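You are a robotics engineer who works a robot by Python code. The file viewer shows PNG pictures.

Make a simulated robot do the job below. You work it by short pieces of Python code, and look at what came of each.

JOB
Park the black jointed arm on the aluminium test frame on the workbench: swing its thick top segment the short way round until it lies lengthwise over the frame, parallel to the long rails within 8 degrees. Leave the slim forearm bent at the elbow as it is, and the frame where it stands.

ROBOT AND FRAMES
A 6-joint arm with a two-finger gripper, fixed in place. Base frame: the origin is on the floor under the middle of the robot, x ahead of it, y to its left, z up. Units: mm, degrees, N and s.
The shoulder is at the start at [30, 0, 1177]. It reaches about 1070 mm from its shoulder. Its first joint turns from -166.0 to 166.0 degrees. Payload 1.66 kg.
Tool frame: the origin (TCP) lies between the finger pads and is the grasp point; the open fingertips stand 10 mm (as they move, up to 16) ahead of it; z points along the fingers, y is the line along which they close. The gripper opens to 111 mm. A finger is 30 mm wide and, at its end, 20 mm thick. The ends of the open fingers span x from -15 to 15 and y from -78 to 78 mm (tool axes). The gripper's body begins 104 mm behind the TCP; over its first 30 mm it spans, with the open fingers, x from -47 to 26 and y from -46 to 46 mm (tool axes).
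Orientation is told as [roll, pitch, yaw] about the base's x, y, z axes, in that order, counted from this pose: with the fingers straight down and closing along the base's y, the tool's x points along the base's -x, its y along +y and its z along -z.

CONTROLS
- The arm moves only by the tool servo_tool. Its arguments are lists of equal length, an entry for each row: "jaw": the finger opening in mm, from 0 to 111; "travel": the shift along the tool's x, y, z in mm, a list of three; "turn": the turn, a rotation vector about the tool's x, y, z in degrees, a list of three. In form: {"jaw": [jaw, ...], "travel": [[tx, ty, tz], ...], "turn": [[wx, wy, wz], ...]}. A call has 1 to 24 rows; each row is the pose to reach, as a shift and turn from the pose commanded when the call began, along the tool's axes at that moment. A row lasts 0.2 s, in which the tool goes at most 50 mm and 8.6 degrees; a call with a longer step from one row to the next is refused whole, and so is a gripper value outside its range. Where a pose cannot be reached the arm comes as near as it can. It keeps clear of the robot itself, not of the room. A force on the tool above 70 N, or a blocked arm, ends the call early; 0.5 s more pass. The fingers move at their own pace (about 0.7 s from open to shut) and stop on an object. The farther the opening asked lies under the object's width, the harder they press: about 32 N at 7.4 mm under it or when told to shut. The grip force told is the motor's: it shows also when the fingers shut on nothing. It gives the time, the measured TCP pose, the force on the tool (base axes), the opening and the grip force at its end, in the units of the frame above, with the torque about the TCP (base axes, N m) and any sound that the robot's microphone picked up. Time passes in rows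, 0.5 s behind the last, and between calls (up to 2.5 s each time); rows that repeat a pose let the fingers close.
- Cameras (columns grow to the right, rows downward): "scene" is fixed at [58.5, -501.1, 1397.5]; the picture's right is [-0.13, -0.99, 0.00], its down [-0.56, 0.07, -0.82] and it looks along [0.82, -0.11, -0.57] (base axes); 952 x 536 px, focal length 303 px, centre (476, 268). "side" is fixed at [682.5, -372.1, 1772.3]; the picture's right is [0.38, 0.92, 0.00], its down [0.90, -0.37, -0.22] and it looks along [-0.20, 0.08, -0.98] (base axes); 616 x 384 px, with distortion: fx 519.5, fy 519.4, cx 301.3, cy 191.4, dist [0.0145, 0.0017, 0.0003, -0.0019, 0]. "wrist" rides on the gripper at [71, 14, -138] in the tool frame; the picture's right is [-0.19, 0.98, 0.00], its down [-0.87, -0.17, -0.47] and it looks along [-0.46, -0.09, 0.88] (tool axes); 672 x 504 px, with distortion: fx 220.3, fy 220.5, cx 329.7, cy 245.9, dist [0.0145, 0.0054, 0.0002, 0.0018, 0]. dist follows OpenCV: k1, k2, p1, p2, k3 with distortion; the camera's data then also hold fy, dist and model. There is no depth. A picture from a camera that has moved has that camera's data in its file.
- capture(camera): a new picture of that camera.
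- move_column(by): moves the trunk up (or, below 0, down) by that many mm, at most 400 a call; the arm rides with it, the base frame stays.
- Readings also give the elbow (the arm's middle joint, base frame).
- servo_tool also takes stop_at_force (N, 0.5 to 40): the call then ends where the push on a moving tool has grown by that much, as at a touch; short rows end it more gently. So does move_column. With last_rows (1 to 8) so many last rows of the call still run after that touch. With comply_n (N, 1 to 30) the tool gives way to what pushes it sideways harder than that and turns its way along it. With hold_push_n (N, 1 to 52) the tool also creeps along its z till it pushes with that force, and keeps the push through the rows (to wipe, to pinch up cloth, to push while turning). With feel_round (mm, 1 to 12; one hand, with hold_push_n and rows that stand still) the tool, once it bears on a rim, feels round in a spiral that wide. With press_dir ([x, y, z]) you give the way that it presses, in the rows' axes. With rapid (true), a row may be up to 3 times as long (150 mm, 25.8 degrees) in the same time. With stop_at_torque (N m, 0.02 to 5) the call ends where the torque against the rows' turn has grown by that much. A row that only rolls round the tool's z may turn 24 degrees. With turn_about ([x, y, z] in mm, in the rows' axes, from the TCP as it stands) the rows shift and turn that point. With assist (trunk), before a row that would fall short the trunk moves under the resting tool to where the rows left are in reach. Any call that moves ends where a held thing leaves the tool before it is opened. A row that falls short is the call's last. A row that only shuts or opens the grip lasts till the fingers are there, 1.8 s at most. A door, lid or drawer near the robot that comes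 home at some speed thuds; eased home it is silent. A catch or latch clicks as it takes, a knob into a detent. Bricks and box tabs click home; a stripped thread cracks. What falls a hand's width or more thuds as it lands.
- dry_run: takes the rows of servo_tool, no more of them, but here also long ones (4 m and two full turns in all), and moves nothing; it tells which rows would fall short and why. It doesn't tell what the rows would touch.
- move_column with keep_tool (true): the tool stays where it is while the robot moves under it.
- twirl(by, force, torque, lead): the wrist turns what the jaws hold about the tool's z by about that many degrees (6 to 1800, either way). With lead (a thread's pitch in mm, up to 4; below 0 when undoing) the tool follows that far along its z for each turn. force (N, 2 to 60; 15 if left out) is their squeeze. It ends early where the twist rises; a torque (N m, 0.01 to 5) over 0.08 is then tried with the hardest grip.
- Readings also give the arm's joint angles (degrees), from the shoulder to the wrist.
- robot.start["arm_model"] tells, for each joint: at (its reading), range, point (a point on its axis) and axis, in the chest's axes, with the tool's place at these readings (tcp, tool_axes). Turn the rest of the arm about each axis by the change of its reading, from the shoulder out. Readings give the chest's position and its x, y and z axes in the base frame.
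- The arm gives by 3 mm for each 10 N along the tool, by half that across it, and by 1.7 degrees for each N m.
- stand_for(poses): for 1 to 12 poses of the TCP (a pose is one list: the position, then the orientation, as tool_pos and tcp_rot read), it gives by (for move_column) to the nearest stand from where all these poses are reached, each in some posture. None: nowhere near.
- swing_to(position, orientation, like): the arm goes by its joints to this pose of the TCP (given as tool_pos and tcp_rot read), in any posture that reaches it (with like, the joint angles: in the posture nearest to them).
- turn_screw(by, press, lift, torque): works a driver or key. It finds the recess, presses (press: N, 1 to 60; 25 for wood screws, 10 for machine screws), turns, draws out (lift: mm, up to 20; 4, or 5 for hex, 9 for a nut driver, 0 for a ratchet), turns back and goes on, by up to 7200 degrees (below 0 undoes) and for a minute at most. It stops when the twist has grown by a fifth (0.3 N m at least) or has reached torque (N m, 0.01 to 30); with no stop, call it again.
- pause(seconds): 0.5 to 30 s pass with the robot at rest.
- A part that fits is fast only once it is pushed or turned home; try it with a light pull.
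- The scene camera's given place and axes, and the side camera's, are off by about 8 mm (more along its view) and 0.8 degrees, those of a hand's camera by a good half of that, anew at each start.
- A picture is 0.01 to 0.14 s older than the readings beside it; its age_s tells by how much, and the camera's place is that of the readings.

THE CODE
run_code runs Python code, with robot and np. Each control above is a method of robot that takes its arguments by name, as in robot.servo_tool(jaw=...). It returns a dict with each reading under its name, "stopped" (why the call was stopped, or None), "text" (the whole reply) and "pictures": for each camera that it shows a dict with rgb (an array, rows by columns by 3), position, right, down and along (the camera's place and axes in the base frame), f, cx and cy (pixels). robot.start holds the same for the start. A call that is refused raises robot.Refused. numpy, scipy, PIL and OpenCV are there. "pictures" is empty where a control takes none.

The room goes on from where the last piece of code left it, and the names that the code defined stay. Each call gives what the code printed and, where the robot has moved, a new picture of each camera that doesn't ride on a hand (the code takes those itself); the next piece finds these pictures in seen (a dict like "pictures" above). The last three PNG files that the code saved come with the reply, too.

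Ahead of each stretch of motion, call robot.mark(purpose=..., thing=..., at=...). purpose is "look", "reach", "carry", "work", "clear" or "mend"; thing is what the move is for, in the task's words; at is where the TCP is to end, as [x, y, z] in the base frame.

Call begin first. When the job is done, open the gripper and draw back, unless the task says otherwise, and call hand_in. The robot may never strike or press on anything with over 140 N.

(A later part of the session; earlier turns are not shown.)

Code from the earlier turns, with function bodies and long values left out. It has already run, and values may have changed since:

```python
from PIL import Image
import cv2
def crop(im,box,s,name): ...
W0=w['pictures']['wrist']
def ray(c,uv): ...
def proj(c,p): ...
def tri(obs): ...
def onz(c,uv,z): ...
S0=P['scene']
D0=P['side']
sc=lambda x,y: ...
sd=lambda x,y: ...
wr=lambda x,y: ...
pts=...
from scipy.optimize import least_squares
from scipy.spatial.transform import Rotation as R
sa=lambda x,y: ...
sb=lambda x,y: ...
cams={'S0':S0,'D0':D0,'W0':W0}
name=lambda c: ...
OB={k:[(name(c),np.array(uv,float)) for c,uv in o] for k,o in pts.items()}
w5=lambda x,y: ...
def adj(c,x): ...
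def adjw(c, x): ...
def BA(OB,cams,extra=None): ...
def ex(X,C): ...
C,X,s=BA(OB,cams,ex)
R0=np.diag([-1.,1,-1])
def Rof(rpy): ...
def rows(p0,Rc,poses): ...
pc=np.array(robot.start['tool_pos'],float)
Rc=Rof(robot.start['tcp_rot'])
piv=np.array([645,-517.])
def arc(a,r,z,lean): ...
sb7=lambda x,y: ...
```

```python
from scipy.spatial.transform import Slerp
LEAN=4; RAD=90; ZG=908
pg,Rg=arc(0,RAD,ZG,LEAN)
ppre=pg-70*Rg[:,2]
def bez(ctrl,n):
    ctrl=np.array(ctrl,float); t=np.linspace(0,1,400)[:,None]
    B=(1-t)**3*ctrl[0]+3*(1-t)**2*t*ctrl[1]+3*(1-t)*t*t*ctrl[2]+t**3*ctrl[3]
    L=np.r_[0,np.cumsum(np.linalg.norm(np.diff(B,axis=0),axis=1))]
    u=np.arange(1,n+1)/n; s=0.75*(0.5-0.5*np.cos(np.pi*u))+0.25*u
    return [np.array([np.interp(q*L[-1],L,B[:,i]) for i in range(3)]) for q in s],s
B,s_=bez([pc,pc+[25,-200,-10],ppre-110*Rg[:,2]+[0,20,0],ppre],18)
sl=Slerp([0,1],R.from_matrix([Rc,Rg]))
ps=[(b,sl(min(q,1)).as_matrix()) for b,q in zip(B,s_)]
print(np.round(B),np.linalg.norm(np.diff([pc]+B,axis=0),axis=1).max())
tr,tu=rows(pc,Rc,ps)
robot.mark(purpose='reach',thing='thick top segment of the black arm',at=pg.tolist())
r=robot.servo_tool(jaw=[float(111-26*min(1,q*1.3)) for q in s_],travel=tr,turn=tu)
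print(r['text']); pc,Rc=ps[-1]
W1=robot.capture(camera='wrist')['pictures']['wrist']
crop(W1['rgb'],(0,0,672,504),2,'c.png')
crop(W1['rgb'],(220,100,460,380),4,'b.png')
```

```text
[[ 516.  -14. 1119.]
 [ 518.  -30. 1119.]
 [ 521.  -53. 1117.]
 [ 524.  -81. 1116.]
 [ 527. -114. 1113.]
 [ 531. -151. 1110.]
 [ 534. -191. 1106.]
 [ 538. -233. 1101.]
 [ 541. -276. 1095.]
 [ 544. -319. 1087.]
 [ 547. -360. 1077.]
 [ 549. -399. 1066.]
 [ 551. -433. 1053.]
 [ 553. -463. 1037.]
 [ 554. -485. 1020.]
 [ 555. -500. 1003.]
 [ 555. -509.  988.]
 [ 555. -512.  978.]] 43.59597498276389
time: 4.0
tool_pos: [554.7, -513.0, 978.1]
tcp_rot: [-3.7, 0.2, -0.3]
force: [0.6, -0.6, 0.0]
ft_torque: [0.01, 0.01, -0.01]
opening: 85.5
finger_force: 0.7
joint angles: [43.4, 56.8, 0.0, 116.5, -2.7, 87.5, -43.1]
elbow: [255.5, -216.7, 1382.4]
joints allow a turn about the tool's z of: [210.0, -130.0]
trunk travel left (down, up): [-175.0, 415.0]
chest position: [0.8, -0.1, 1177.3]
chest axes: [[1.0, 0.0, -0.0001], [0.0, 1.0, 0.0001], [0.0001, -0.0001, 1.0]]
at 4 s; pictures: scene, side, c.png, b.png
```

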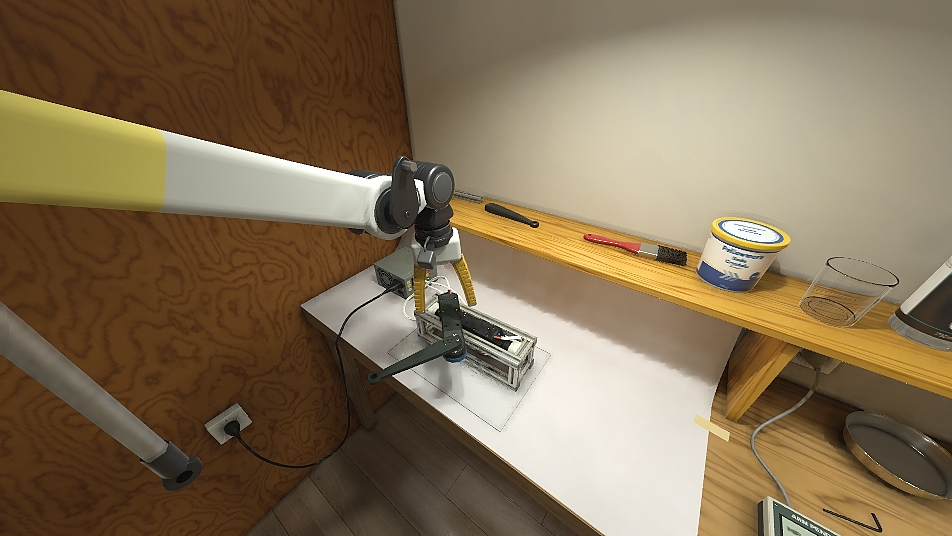

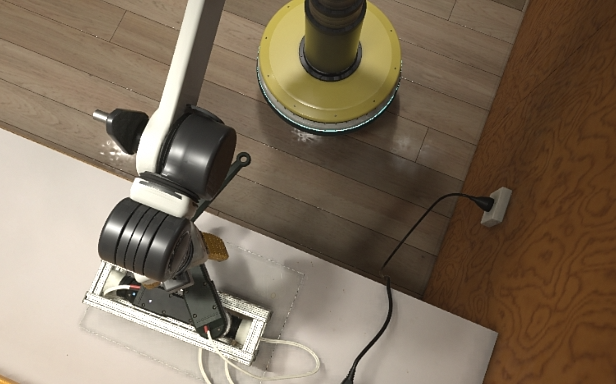

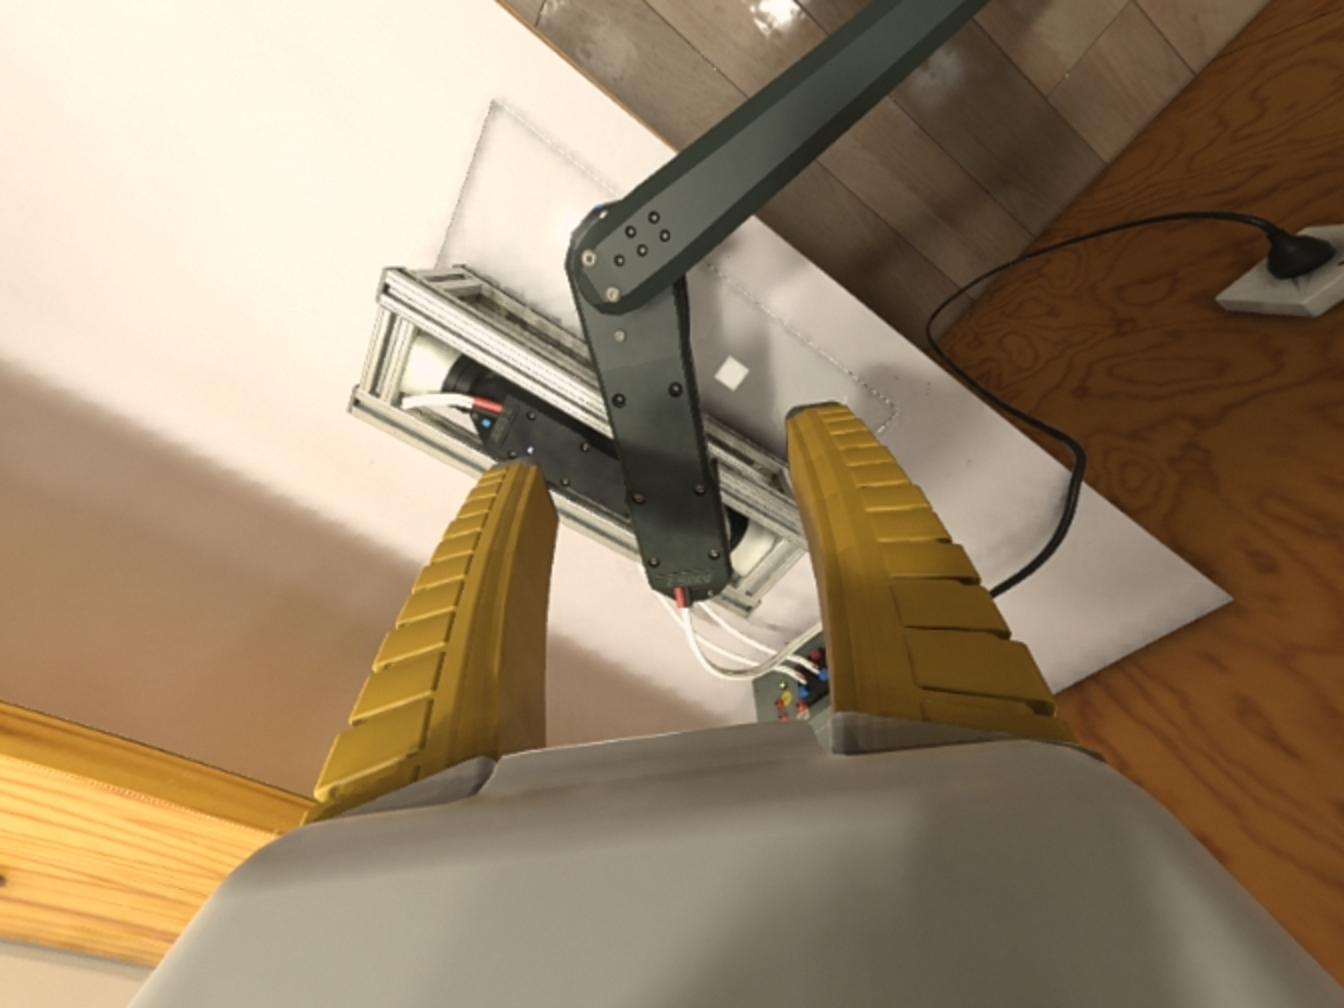

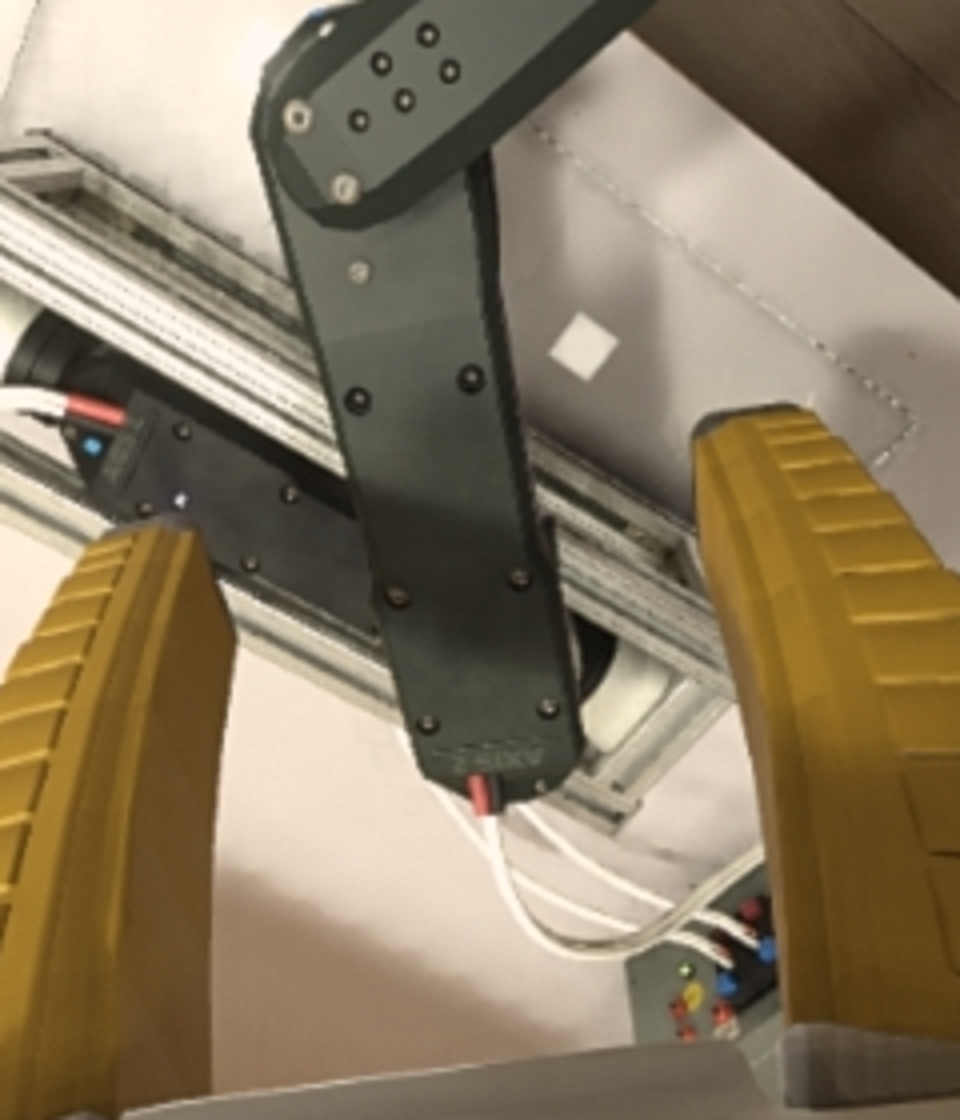

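```python
cams['W1']=W1
w4=lambda x,y:np.array([220+x/4-.5,100+y/4-.5])
for k,uv in {'screwE1':w4(297,117),'screwE2':w4(344,188),'s1':w4(357,400),'s2':w4(471,378),'s3':w4(397,597),'s4':w4(520,577),'s5':w4(427,724),'s6':w4(548,707),'blue':w4(92,446),'red':w4(481,795),'plateNR':wr(493,99),'plateNL':wr(898,410),'corner':wr(1234,599),'fr_nearR':wr(385,268),'fr_farR':wr(348,410),'fr_farL':wr(750,616)}.items():
    OB[k].append(('W1',uv))
C,X,s=BA(OB,cams,ex)
print(np.round(s.x[:18],2),s.cost)
for k in X: print(k,np.round(X[k],1),[np.round(proj(C[n],X[k])-uv,1).tolist() for n,uv in OB[k]])
ang=lambda v:np.degrees(np.arctan2(v[1],v[0]))
print('seg',ang(X['s5']+X['s6']-X['s1']-X['s2']),'rails',ang(X['fr_farL']-X['fr_farR']),ang(X['fr_nearL']-X['fr_nearR']))
# top-down rectified views
def ortho(c,z,x0=400,x1=780,y0=-760,y1=-340,sc_=2.5):
    xs=np.arange(x1,x0,-1/sc_); ys=np.arange(y1,y0,-1/sc_)
    XX,YY=np.meshgrid(xs,ys,indexing='ij'); q=np.stack([XX,YY,np.full_like(XX,z)],-1).reshape(-1,3)-c['position']
    Xc=np.stack([q@c['right'],q@c['down'],q@c['along']],-1); x=Xc[:,0]/Xc[:,2]; y=Xc[:,1]/Xc[:,2]
    k1,k2,p1,p2,k3=c.get('dist',np.zeros(5)); r2=x*x+y*y; g=1+k1*r2+k2*r2*r2
    xd=x*g+2*p1*x*y+p2*(r2+2*x*x); yd=y*g+p1*(r2+2*y*y)+2*p2*x*y
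    u=(c['f']*xd+c['cx']).reshape(XX.shape).astype('f4'); v=(c.get('fy',c['f'])*yd+c['cy']).reshape(XX.shape).astype('f4')
    im=cv2.remap(np.ascontiguousarray(c['rgb']),u,v,cv2.INTER_CUBIC)
    return im,(lambda p:(int(round((y1-p[1])*sc_)),int(round((x1-p[0])*sc_))))
for nm,f in (('W1','a.png'),('D0','b.png')):
    im,px=ortho(C[nm],866); cv2.drawMarker(im,px(piv),(255,0,0),cv2.MARKER_CROSS,20,1)
    d=np.array([np.cos(np.radians(47.9)),np.sin(np.radians(47.9))]); n=np.array([d[1],-d[0]])
    for o in (-45,0,45): cv2.line(im,px(piv+o*n+120*d),px(piv+o*n-260*d),(0,0,255),1)
    Image.fromarray(im).save(f)
```

```text
[ 7.01  1.09  5.18  0.43  0.24  1.02  0.58 -4.44  6.36 -0.12 -0.14  0.04
  1.62  2.35 -0.32  0.46 -0.07  0.  ] 32.02745543532709
ring [ 419.6 -370.1  936.7] [[-0.0, 0.2], [-0.1, -0.2], [0.0, 0.3]]
screwE1 [ 479.8 -525.1  940.1] [[-0.0, -0.2], [0.1, 0.5], [-0.0, -0.2]]
screwE2 [ 492.6 -519.5  941.7] [[-0.4, 0.0], [0.3, 0.1], [-0.3, -0.0]]
red [ 653.2 -522.9  924.3] [[0.6, -0.1], [0.6, 0.0], [-0.2, 0.3], [0.0, -0.3]]
s1 [ 535.8 -530.   925.3] [[0.0, 0.1], [-0.1, 0.1], [-0.1, -0.2], [0.2, 0.1]]
s2 [ 535.5 -504.   925.5] [[0.2, -0.1], [-0.0, -0.1], [0.0, -0.1], [0.1, 0.0]]
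s3 [ 586.6 -532.4  924.7] [[0.2, -0.6], [-0.0, -0.1], [0.1, -0.1], [0.0, -0.1]]
s4 [ 586.1 -501.2  925.1] [[-0.1, -0.2], [-0.2, -0.1], [0.1, -0.3], [0.0, 0.2]]
s5 [ 626.7 -532.8  924.5] [[0.2, -0.0], [-0.2, -0.0], [0.0, 0.1], [0.2, -0.1]]
s6 [ 626.2 -500.   924.8] [[-0.1, 0.4], [0.0, -0.0], [-0.0, -0.4], [-0.0, 0.4]]
fr_nearR [ 461.6 -648.1  866.6] [[-1.0, 1.7], [0.2, -0.3], [-0.6, 0.7]]
fr_farR [ 528.5 -710.7  864.5] [[-0.1, 0.1], [-0.7, -0.4], [0.3, 0.3]]
fr_nearL [ 665.2 -424.2  867.4] [[-1.2, 0.2], [-0.5, 0.3]]
fr_farL [ 733.7 -485.3  861.2] [[0.1, -0.4], [0.2, -0.1], [-0.2, -0.1]]
plateNR [ 379.7 -596.5  764.8] [[0.5, -0.2], [0.4, 0.2], [-0.0, -0.1], [0.1, -0.2]]
plateNL [ 625.9 -345.5  763.7] [[0.5, 0.3], [-0.5, 0.7], [0.1, 0.1], [0.8, -0.2]]
plateFR [ 555.  -767.6  763.7] [[0.3, -0.1], [0.2, -0.1]]
blue [ 550.2 -626.4  867.2] [[0.2, -0.2], [0.2, 0.1], [-0.0, -0.2]]
g1 [ 499.1  -41.2 1268.4] [[0.0, -0.0], [0.0, -0.0]]
g2 [ 530.   -41.1 1268.7] [[0.1, 0.0], [0.0, -0.1]]
g3 [ 499.5  -40.9 1244.4] [[-0.0, -0.0], [-0.0, 0.0]]
g4 [ 530.2  -41.  1244.4] [[0.1, 0.0], [0.1, -0.1]]
corner [862.9 -53.5 760.9] [[-1.1, -0.5], [-0.2, -0.3], [0.1, 0.5], [-0.4, -0.1]]
seg 0.36876729220680066 rails 47.68025767085059 47.72693315976285
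at 4 s; pictures: a.png, b.png
```

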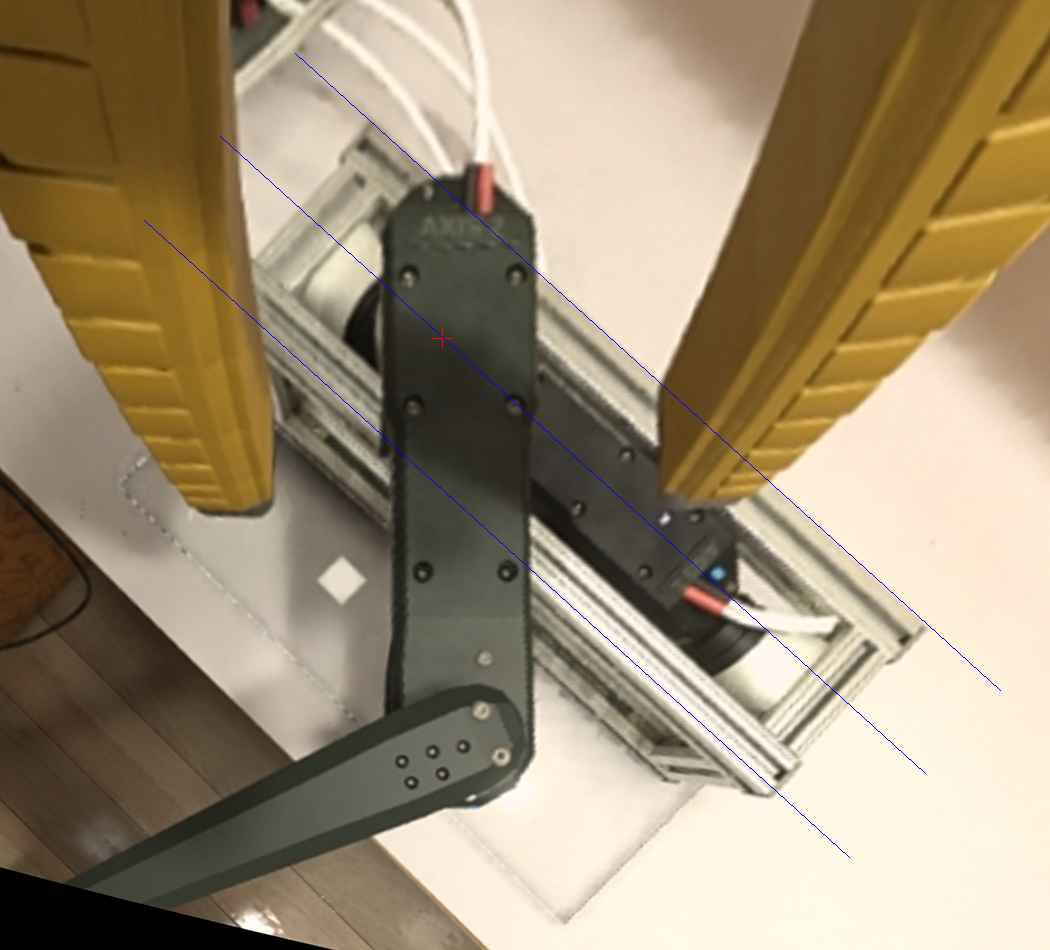

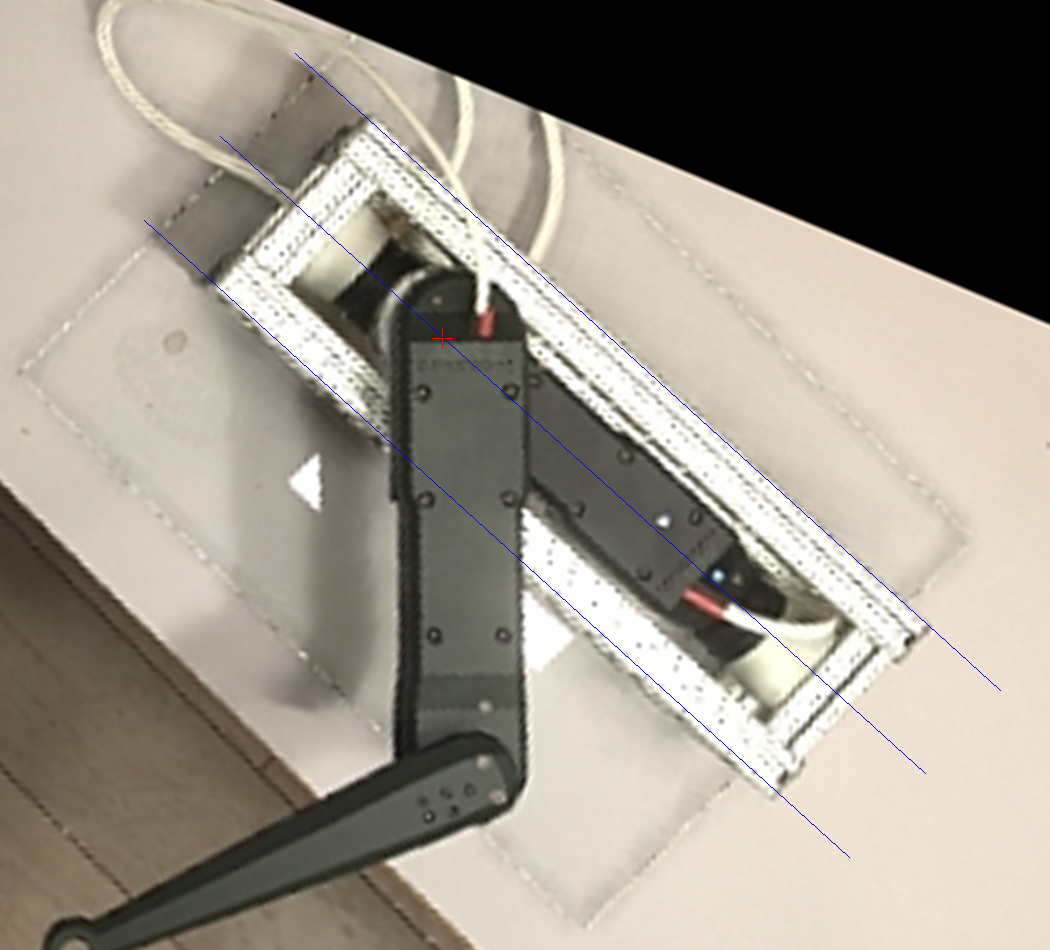

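```python
piv=np.array([644.5,-516.4]); A0=0.4
pg,Rg=arc(A0,RAD,ZG,LEAN)
fr=[0.12,0.36,0.64,0.86,0.97,1,1,1]
ps=[(pc+(pg-pc)*f,Rg) for f in fr]
tr,tu=rows(pc,Rc,ps)
robot.mark(purpose='reach',thing='thick top segment of the black arm',at=pg.tolist())
r=robot.servo_tool(jaw=[82,77,72,68,62,52,37,37],travel=tr,turn=tu)
print(r['text']); pc,Rc=ps[-1]
W2=robot.capture(camera='wrist')['pictures']['wrist']
crop(W2['rgb'],(0,0,672,504),2,'c.png')
crop(robot.capture(camera='scene')['pictures']['scene']['rgb'],(350,230,570,440),5,'a.png')
```

```text
time: 6.2
tool_pos: [555.4, -516.3, 910.2]
tcp_rot: [-3.9, 0.1, 0.2]
force: [-1.0, 0.0, 0.5]
mean force: [-1.02, -0.26, 1.0]
ft_torque: [0.08, 0.03, -0.02]
opening: 41.1
finger_force: 14.7
joint angles: [43.6, 63.3, 0.0, 122.7, -2.9, 87.4, -43.8]
elbow: [272.4, -231.0, 1346.5]
joints allow a turn about the tool's z of: [210.0, -120.0]
trunk travel left (down, up): [-175.0, 415.0]
chest position: [0.7, 0.0, 1177.3]
chest axes: [[1.0, 0.0, 0.0], [0.0, 1.0, 0.0], [0.0, 0.0, 1.0]]
at 6 s; pictures: scene, side, c.png, a.png
```

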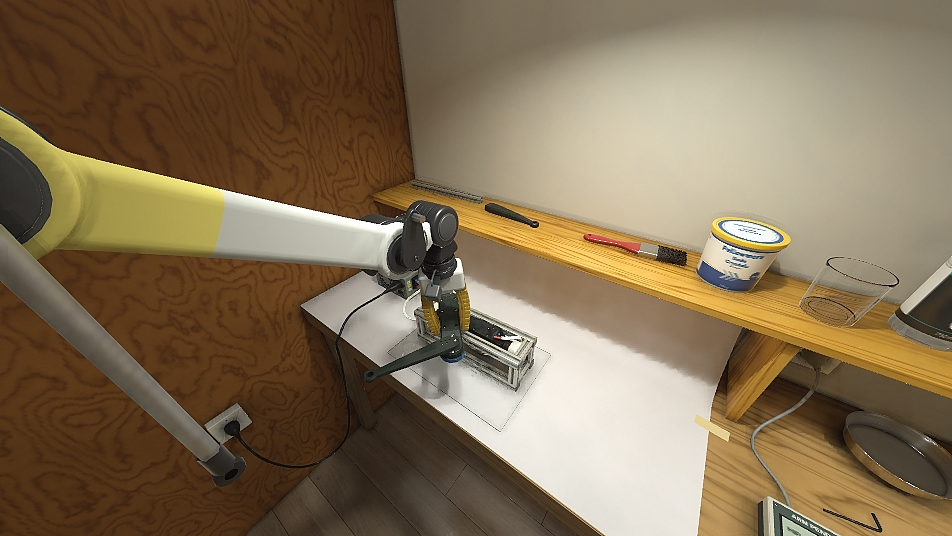

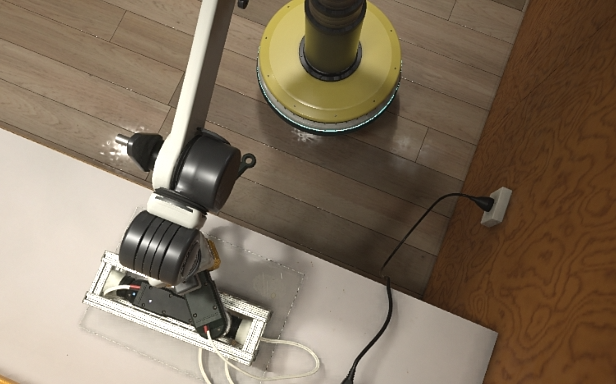

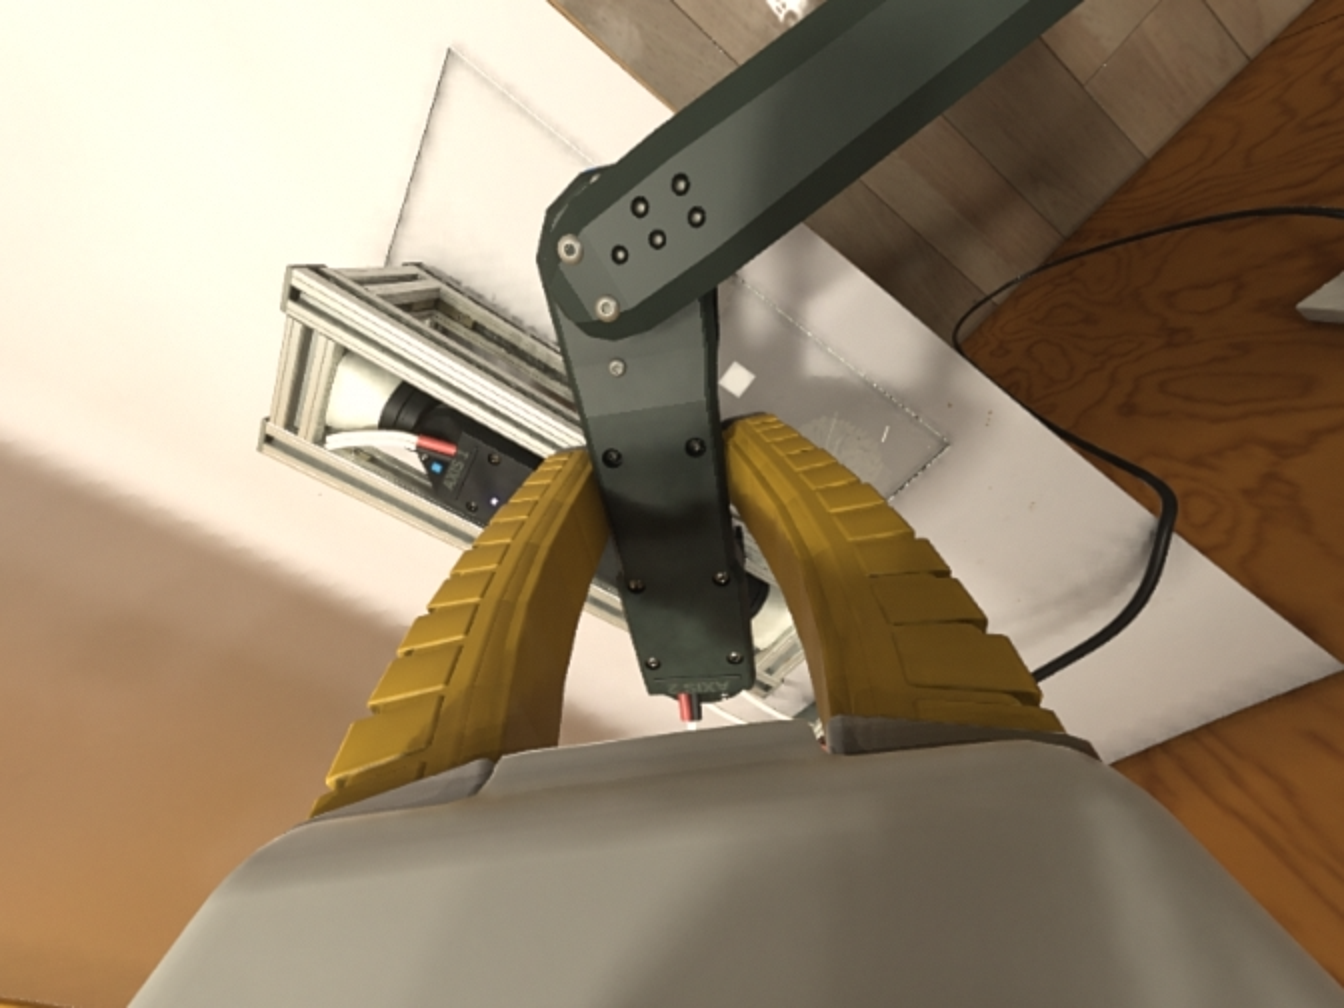

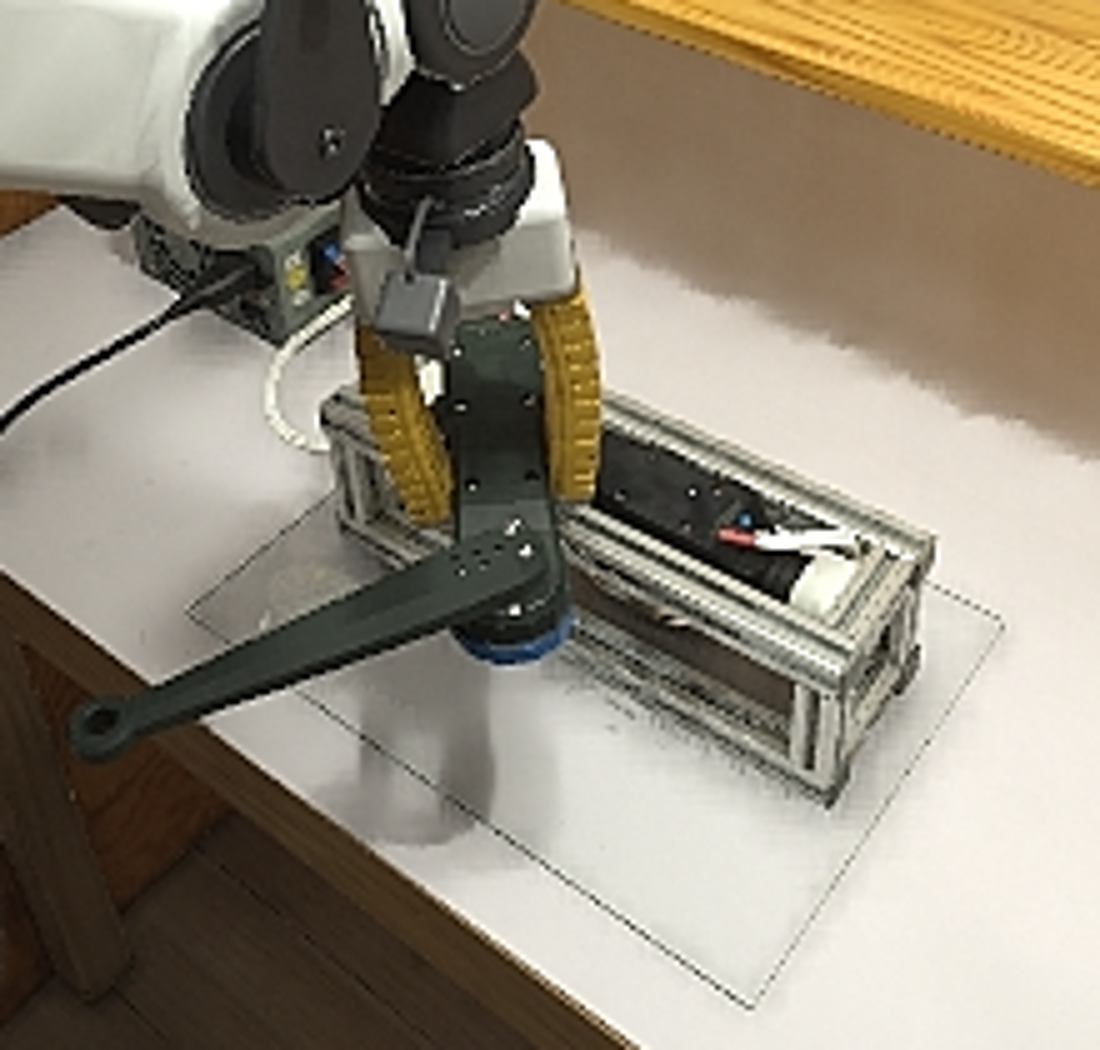

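```python
xw=s.x[12:18]; xs_=s.x[0:6]; xd_=s.x[6:12]
def blob(c,uv,rad=3,bright=False):
    return np.array(uv)
c2=adjw(W2,xw)
S=[onz(c2,wr(*uv),925) for uv in [(612,458),(696,447),(634,585),(721,578),(653,663),(735,657)]]
print(np.round(S,1)); a_now=ang(S[4]+S[5]-S[0]-S[1]); print('seg',a_now)
c1=C['W1']
F1=[onz(c1,w4(*uv),941) for uv in [(297,117),(344,188),(360,120),(381,63),(404,100),(428,34),(450,71)]]
F2=[onz(c2,wr(*uv),941) for uv in [(569,248),(606,308),(620,255),(640,207),(657,239),(680,184),(697,216)]]
fa=lambda F:ang(F[5]+F[6]-F[0]-F[1])
print('forearm',fa(F1),fa(F2),'bend',fa(F1)-0.37,fa(F2)-a_now)
print([np.round(onz(c2,wr(*uv),z),1) for uv,z in [((437,467),867.2),((450,46),764.8),((258,449),864.5)]])
```

```text
[[ 534.7 -526.   925. ]
 [ 535.2 -500.2  925. ]
 [ 584.2 -530.   925. ]
 [ 585.1 -499.   925. ]
 [ 624.1 -531.   925. ]
 [ 624.2 -498.5  925. ]]
seg -1.0575520085203776
forearm 114.26118486177491 112.40082474703209 bend 113.8911848617749 113.45837675555246
[array([ 549.3, -624.5,  867.2]), array([ 378.8, -595. ,  764.8]), array([ 527.8, -709.1,  864.5])]
at 6 s; pictures: none, as the robot has not moved
```

```python
SW=48.8; n=18
u=np.arange(1,n+1)/n; sv=0.8*(0.5-0.5*np.cos(np.pi*u))+0.2*u
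ps=[arc(A0+SW*q,RAD,ZG,LEAN) for q in sv]
tr,tu=rows(pc,Rc,ps)
print(robot.dry_run(jaw=[37]*n,travel=tr,turn=tu)['text'])
robot.mark(purpose='work',thing='thick top segment of the black arm',at=ps[-1][0].tolist())
r=robot.servo_tool(jaw=[37]*n,travel=tr,turn=tu,stop_at_force=15)
print(r['text'])
if not r['stopped']: pc,Rc=ps[-1]
W3=robot.capture(camera='wrist')['pictures']['wrist']
crop(W3['rgb'],(0,0,672,504),2,'c.png')
crop(robot.capture(camera='scene')['pictures']['scene']['rgb'],(350,230,570,440),5,'a.png')
im,px=ortho(adjw(W3,xw),925); Image.fromarray(im).save('b.png')
```

```text
every row is in reach
time: 10.3
tool_pos: [583.4, -585.9, 910.6]
tcp_rot: [-4.0, 0.3, 48.3]
force: [-3.6, -7.8, 2.3]
ft_torque: [0.01, 0.07, -0.26]
opening: 42.1
finger_force: 16.6
joint angles: [46.7, 75.5, 0.0, 109.0, 0.0, 86.0, -94.9]
elbow: [278.2, -264.8, 1271.0]
joints allow a turn about the tool's z of: [260.0, -70.0]
trunk travel left (down, up): [-175.0, 415.0]
chest position: [0.4, -0.3, 1177.3]
chest axes: [[1.0, 0.0, 0.0003], [0.0, 1.0, 0.0003], [-0.0003, -0.0003, 1.0]]
at 10 s; pictures: scene, side, c.png, a.png, b.png
```

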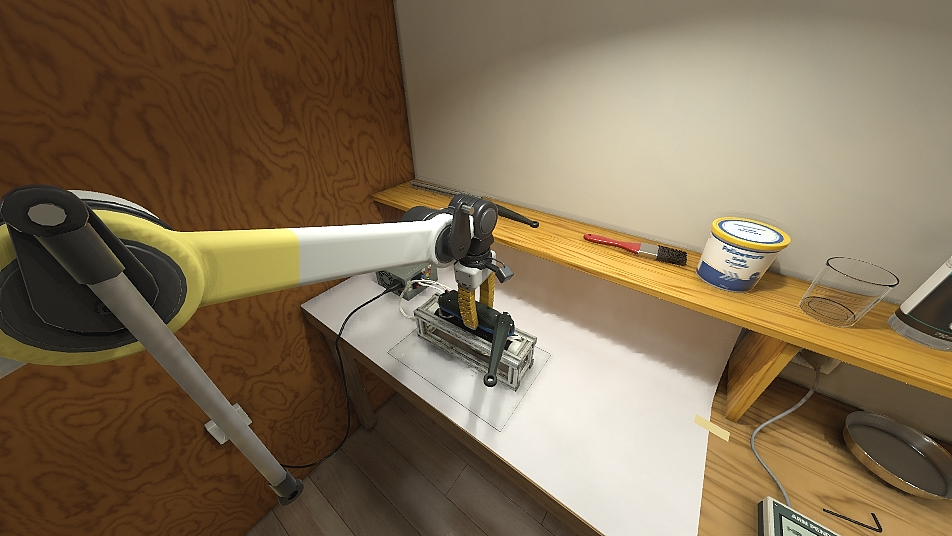

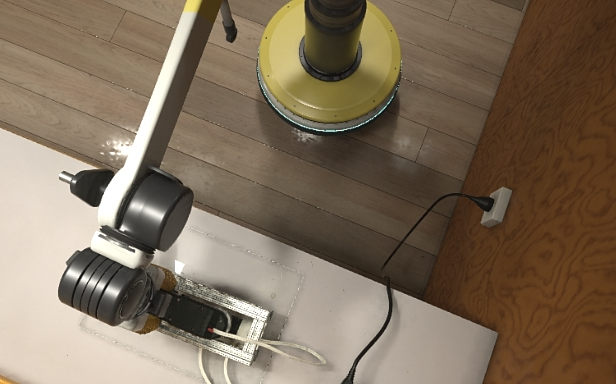

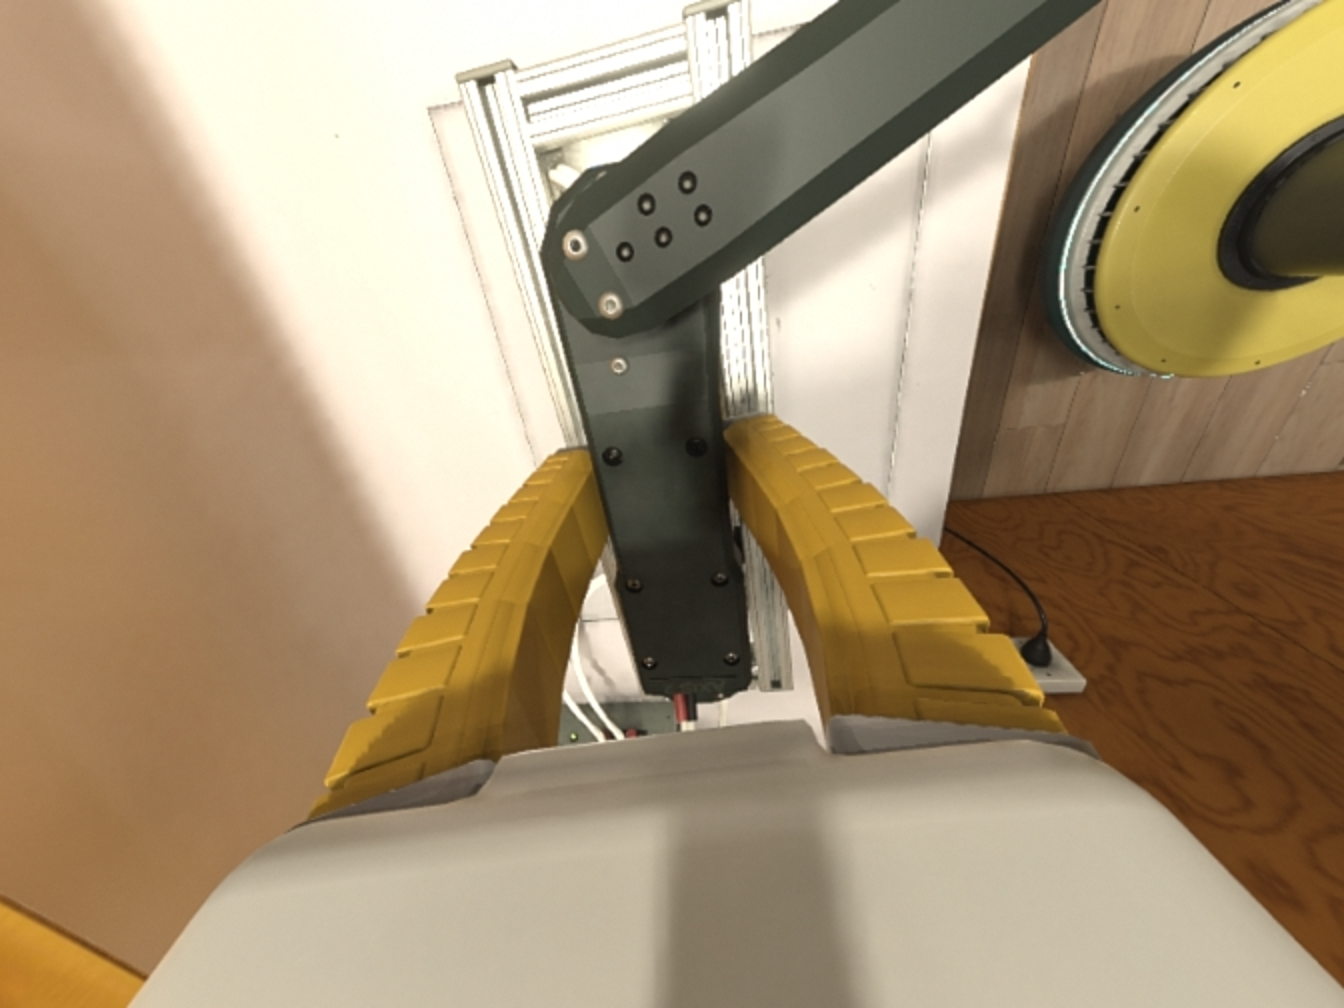

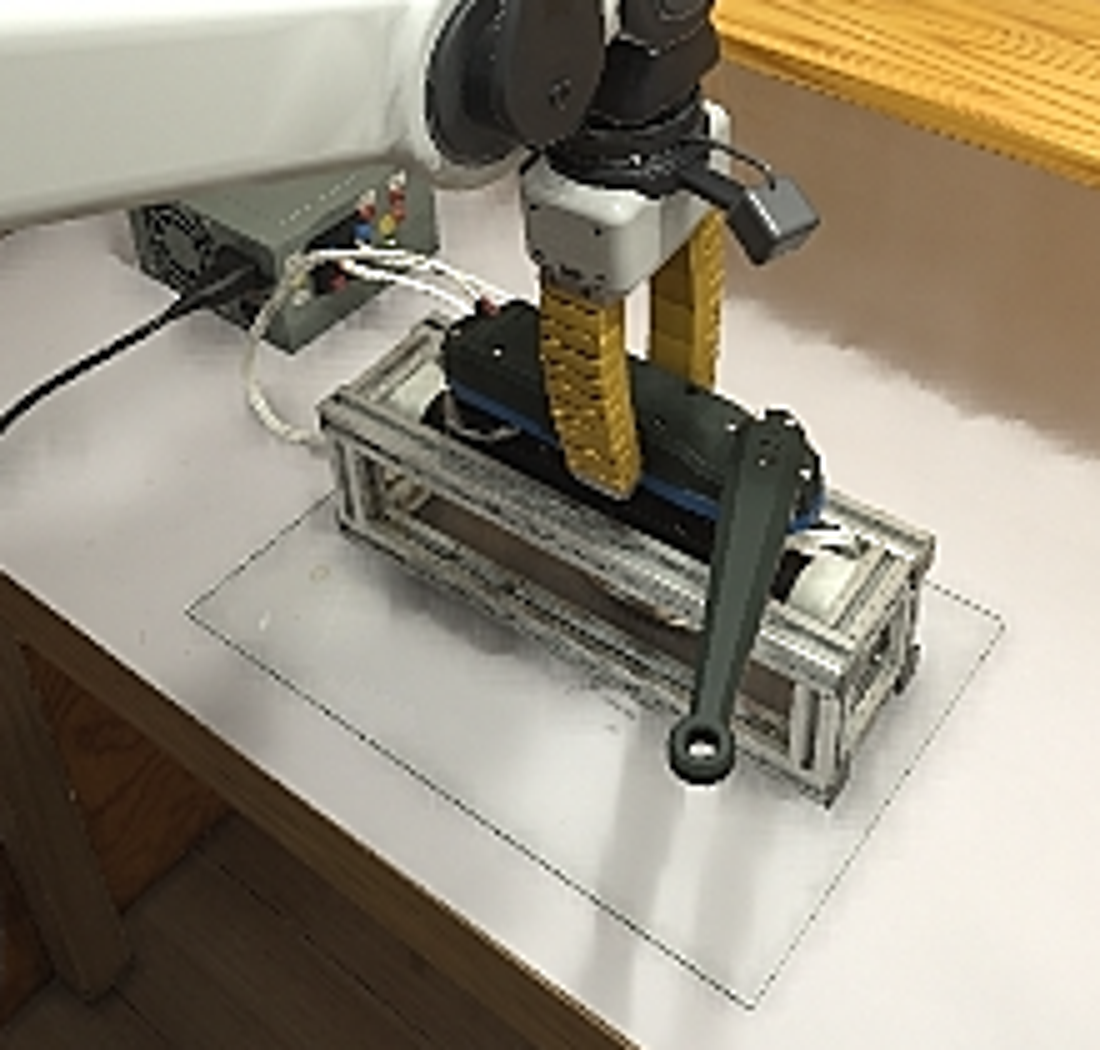

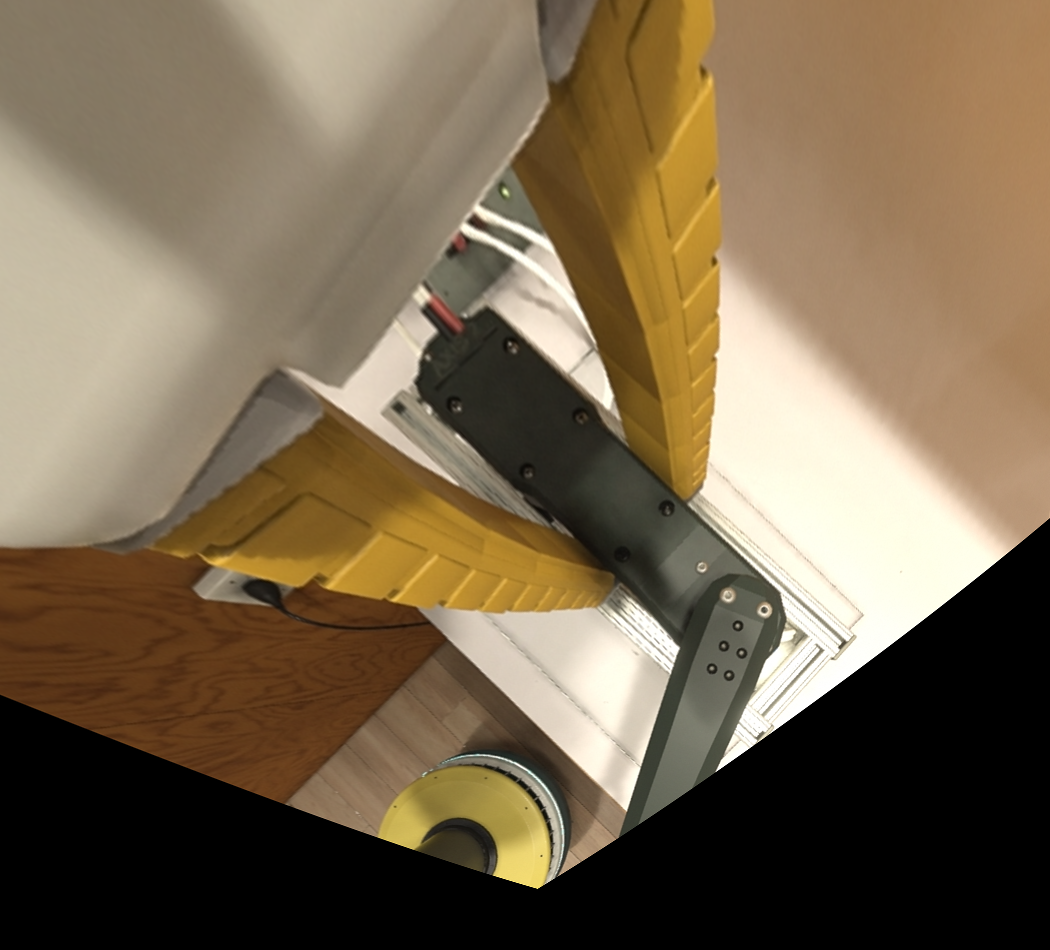

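```python
c3=adjw(W3,xw)
S=[onz(c3,wr(*uv),925) for uv in [(612,456),(696,446),(633,584),(719,578),(649,662),(731,658)]]
a_now=ang(S[4]+S[5]-S[0]-S[1]); print('seg',a_now)
F3=[onz(c3,wr(*uv),941) for uv in [(574,244),(610,304),(625,252),(646,204),(663,237),(687,182),(703,215)]]
print('bend',fa(F3)-a_now)
print('near rail',ang(onz(c3,wr(792,688),866)-onz(c3,wr(749,10),866)),'far rail',ang(onz(c3,wr(568,440),866)-onz(c3,wr(461,85),866)))
S3=seen['scene']
a=np.hstack([S0['rgb'][235:345,360:470],S3['rgb'][235:345,360:470]])
Image.fromarray(a).resize((1540,770),Image.BICUBIC).save('a.png')
a=np.vstack([D0['rgb'][270:384,180:420],seen['side']['rgb'][270:384,180:420]])
Image.fromarray(a).resize((1200,1140),Image.BICUBIC).save('b.png')
```

```text
seg 46.01764449825658
bend 113.16777501045945
near rail 47.7260354481024 far rail 47.85846002459609
at 10 s; pictures: a.png, b.png
```

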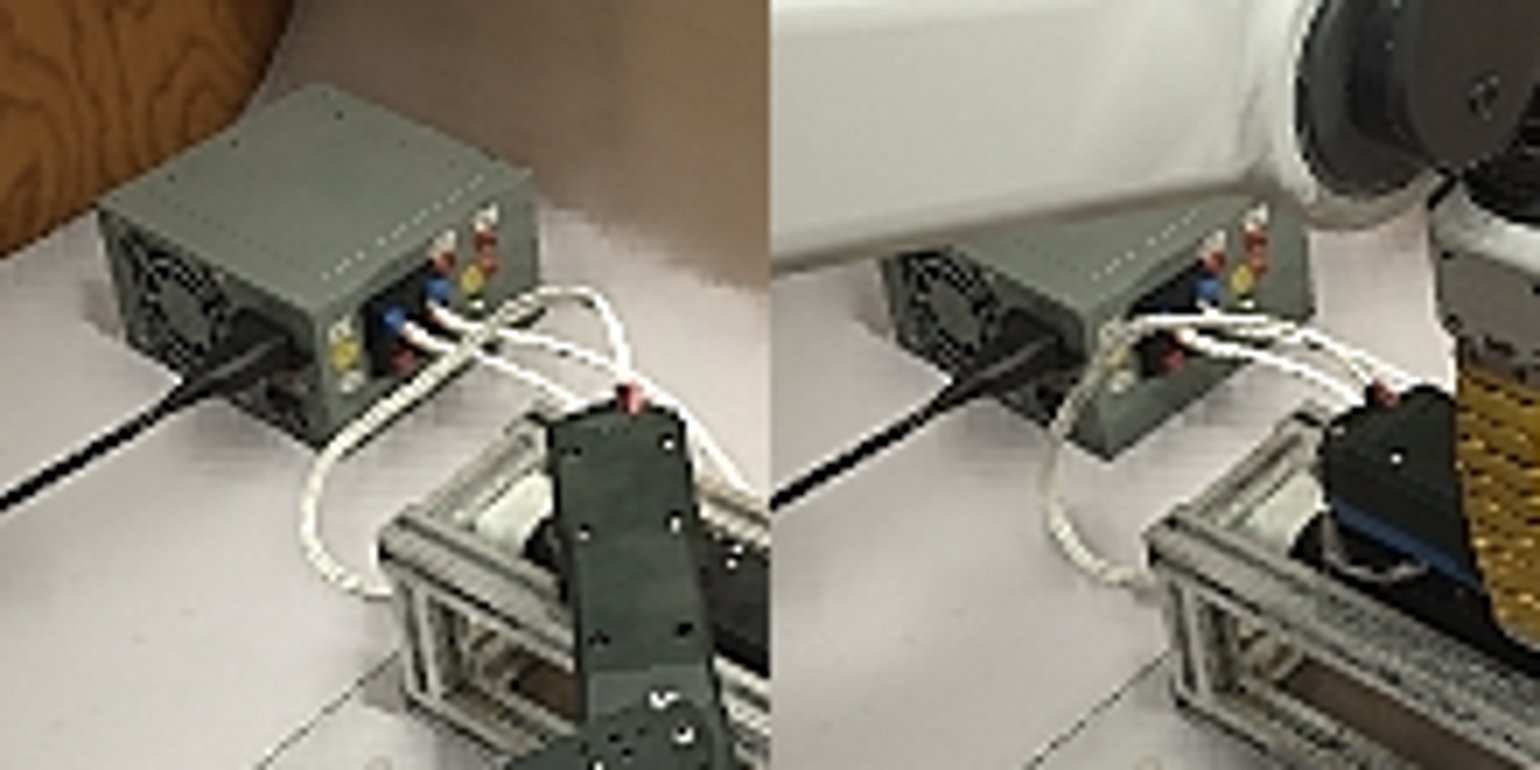

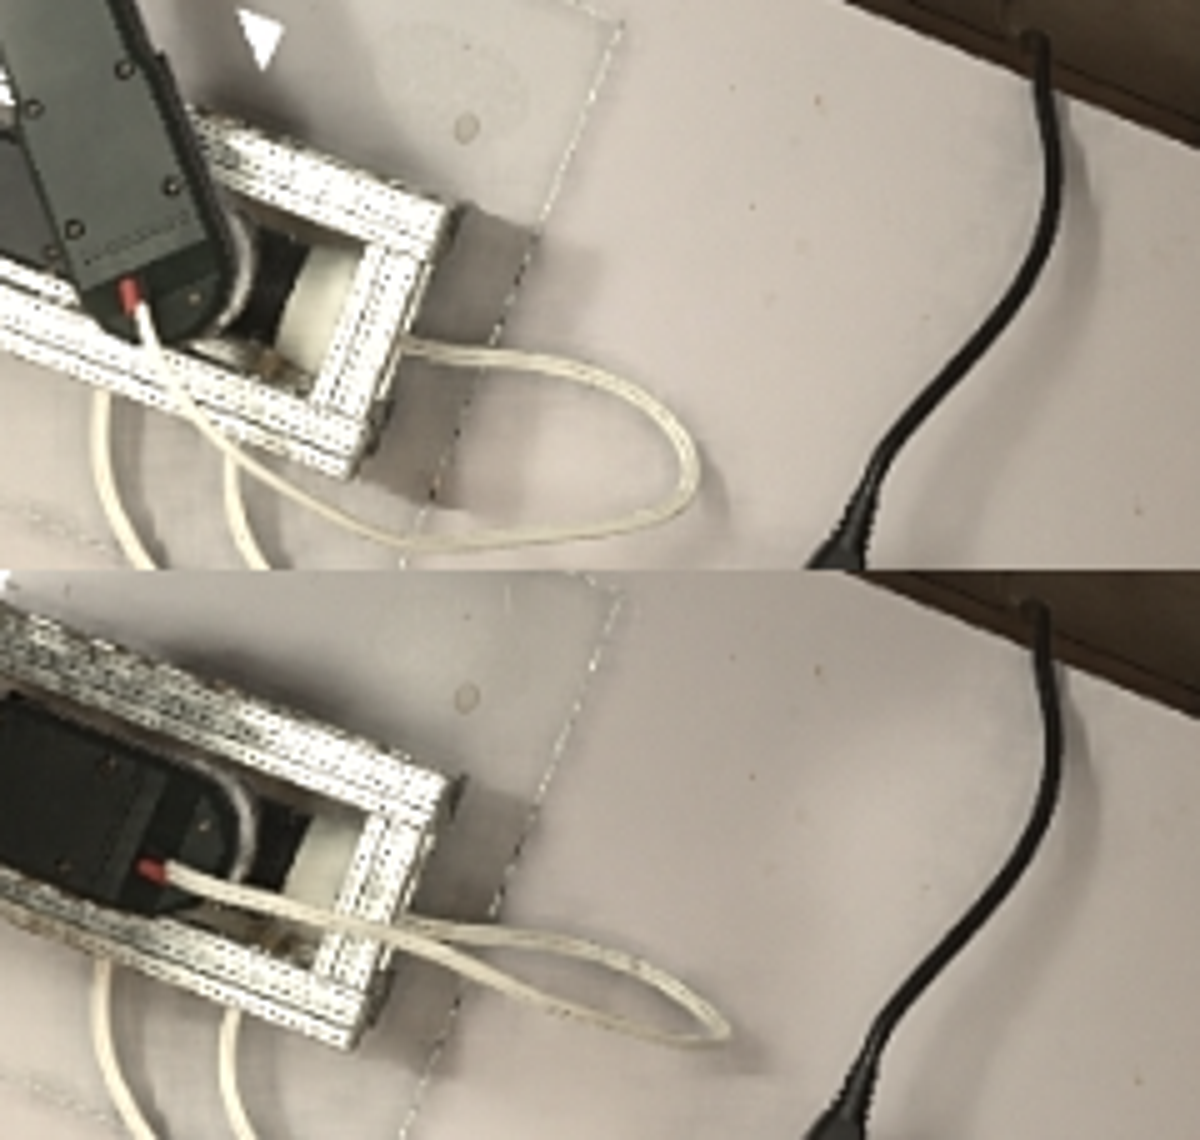

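```python
pend=np.array([520,-440,1080.])
B,s_=bez([pc,pc-130*Rc[:,2],pend+[30,-70,-5],pend],10)
ps=[(pc,Rc)]+[(b,Rc) for b in B]
print(np.round(B))
tr,tu=rows(pc,Rc,ps)
jaw=[80,84,88,92,96,100,104,108,111,111,111]
d=robot.dry_run(jaw=jaw,travel=tr,turn=tu)['text']; print(d)
if 'every row' in d:
    robot.mark(purpose='clear',thing='thick top segment of the black arm',at=pend.tolist())
    r=robot.servo_tool(jaw=jaw,travel=tr,turn=tu); print(r['text']); pc,Rc=ps[-1]
    W4=robot.capture(camera='wrist')['pictures']['wrist']
    S4=robot.capture(camera='scene')['pictures']['scene']
    D4=robot.capture(camera='side')['pictures']['side']
    crop(W4['rgb'],(0,0,672,504),2,'c.png'); crop(S4['rgb'],(350,230,570,440),5,'a.png'); crop(D4['rgb'],(60,130,340,384),4,'b.png')
```

```text
[[ 585. -584.  919.]
 [ 583. -582.  940.]
 [ 580. -576.  967.]
 [ 575. -565.  998.]
 [ 566. -547. 1029.]
 [ 555. -522. 1053.]
 [ 543. -494. 1068.]
 [ 532. -469. 1076.]
 [ 524. -450. 1079.]
 [ 520. -440. 1080.]]
every row is in reach
time: 13.8
tool_pos: [519.3, -439.4, 1081.7]
tcp_rot: [-4.2, 0.0, 49.3]
force: [0.2, 0.6, -0.3]
ft_torque: [0.02, 0.01, 0.03]
opening: 111.0
finger_force: 0.0
joint angles: [41.9, 37.1, 0.0, 114.9, 0.2, 85.8, -91.1]
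elbow: [196.5, -155.3, 1476.5]
joints allow a turn about the tool's z of: [260.0, -80.0]
trunk travel left (down, up): [-175.0, 415.0]
chest position: [0.7, 0.0, 1177.3]
chest axes: [[1.0, 0.0, 0.0], [0.0, 1.0, 0.0], [0.0, 0.0, 1.0]]
at 14 s; pictures: scene, side, c.png, a.png, b.png
```

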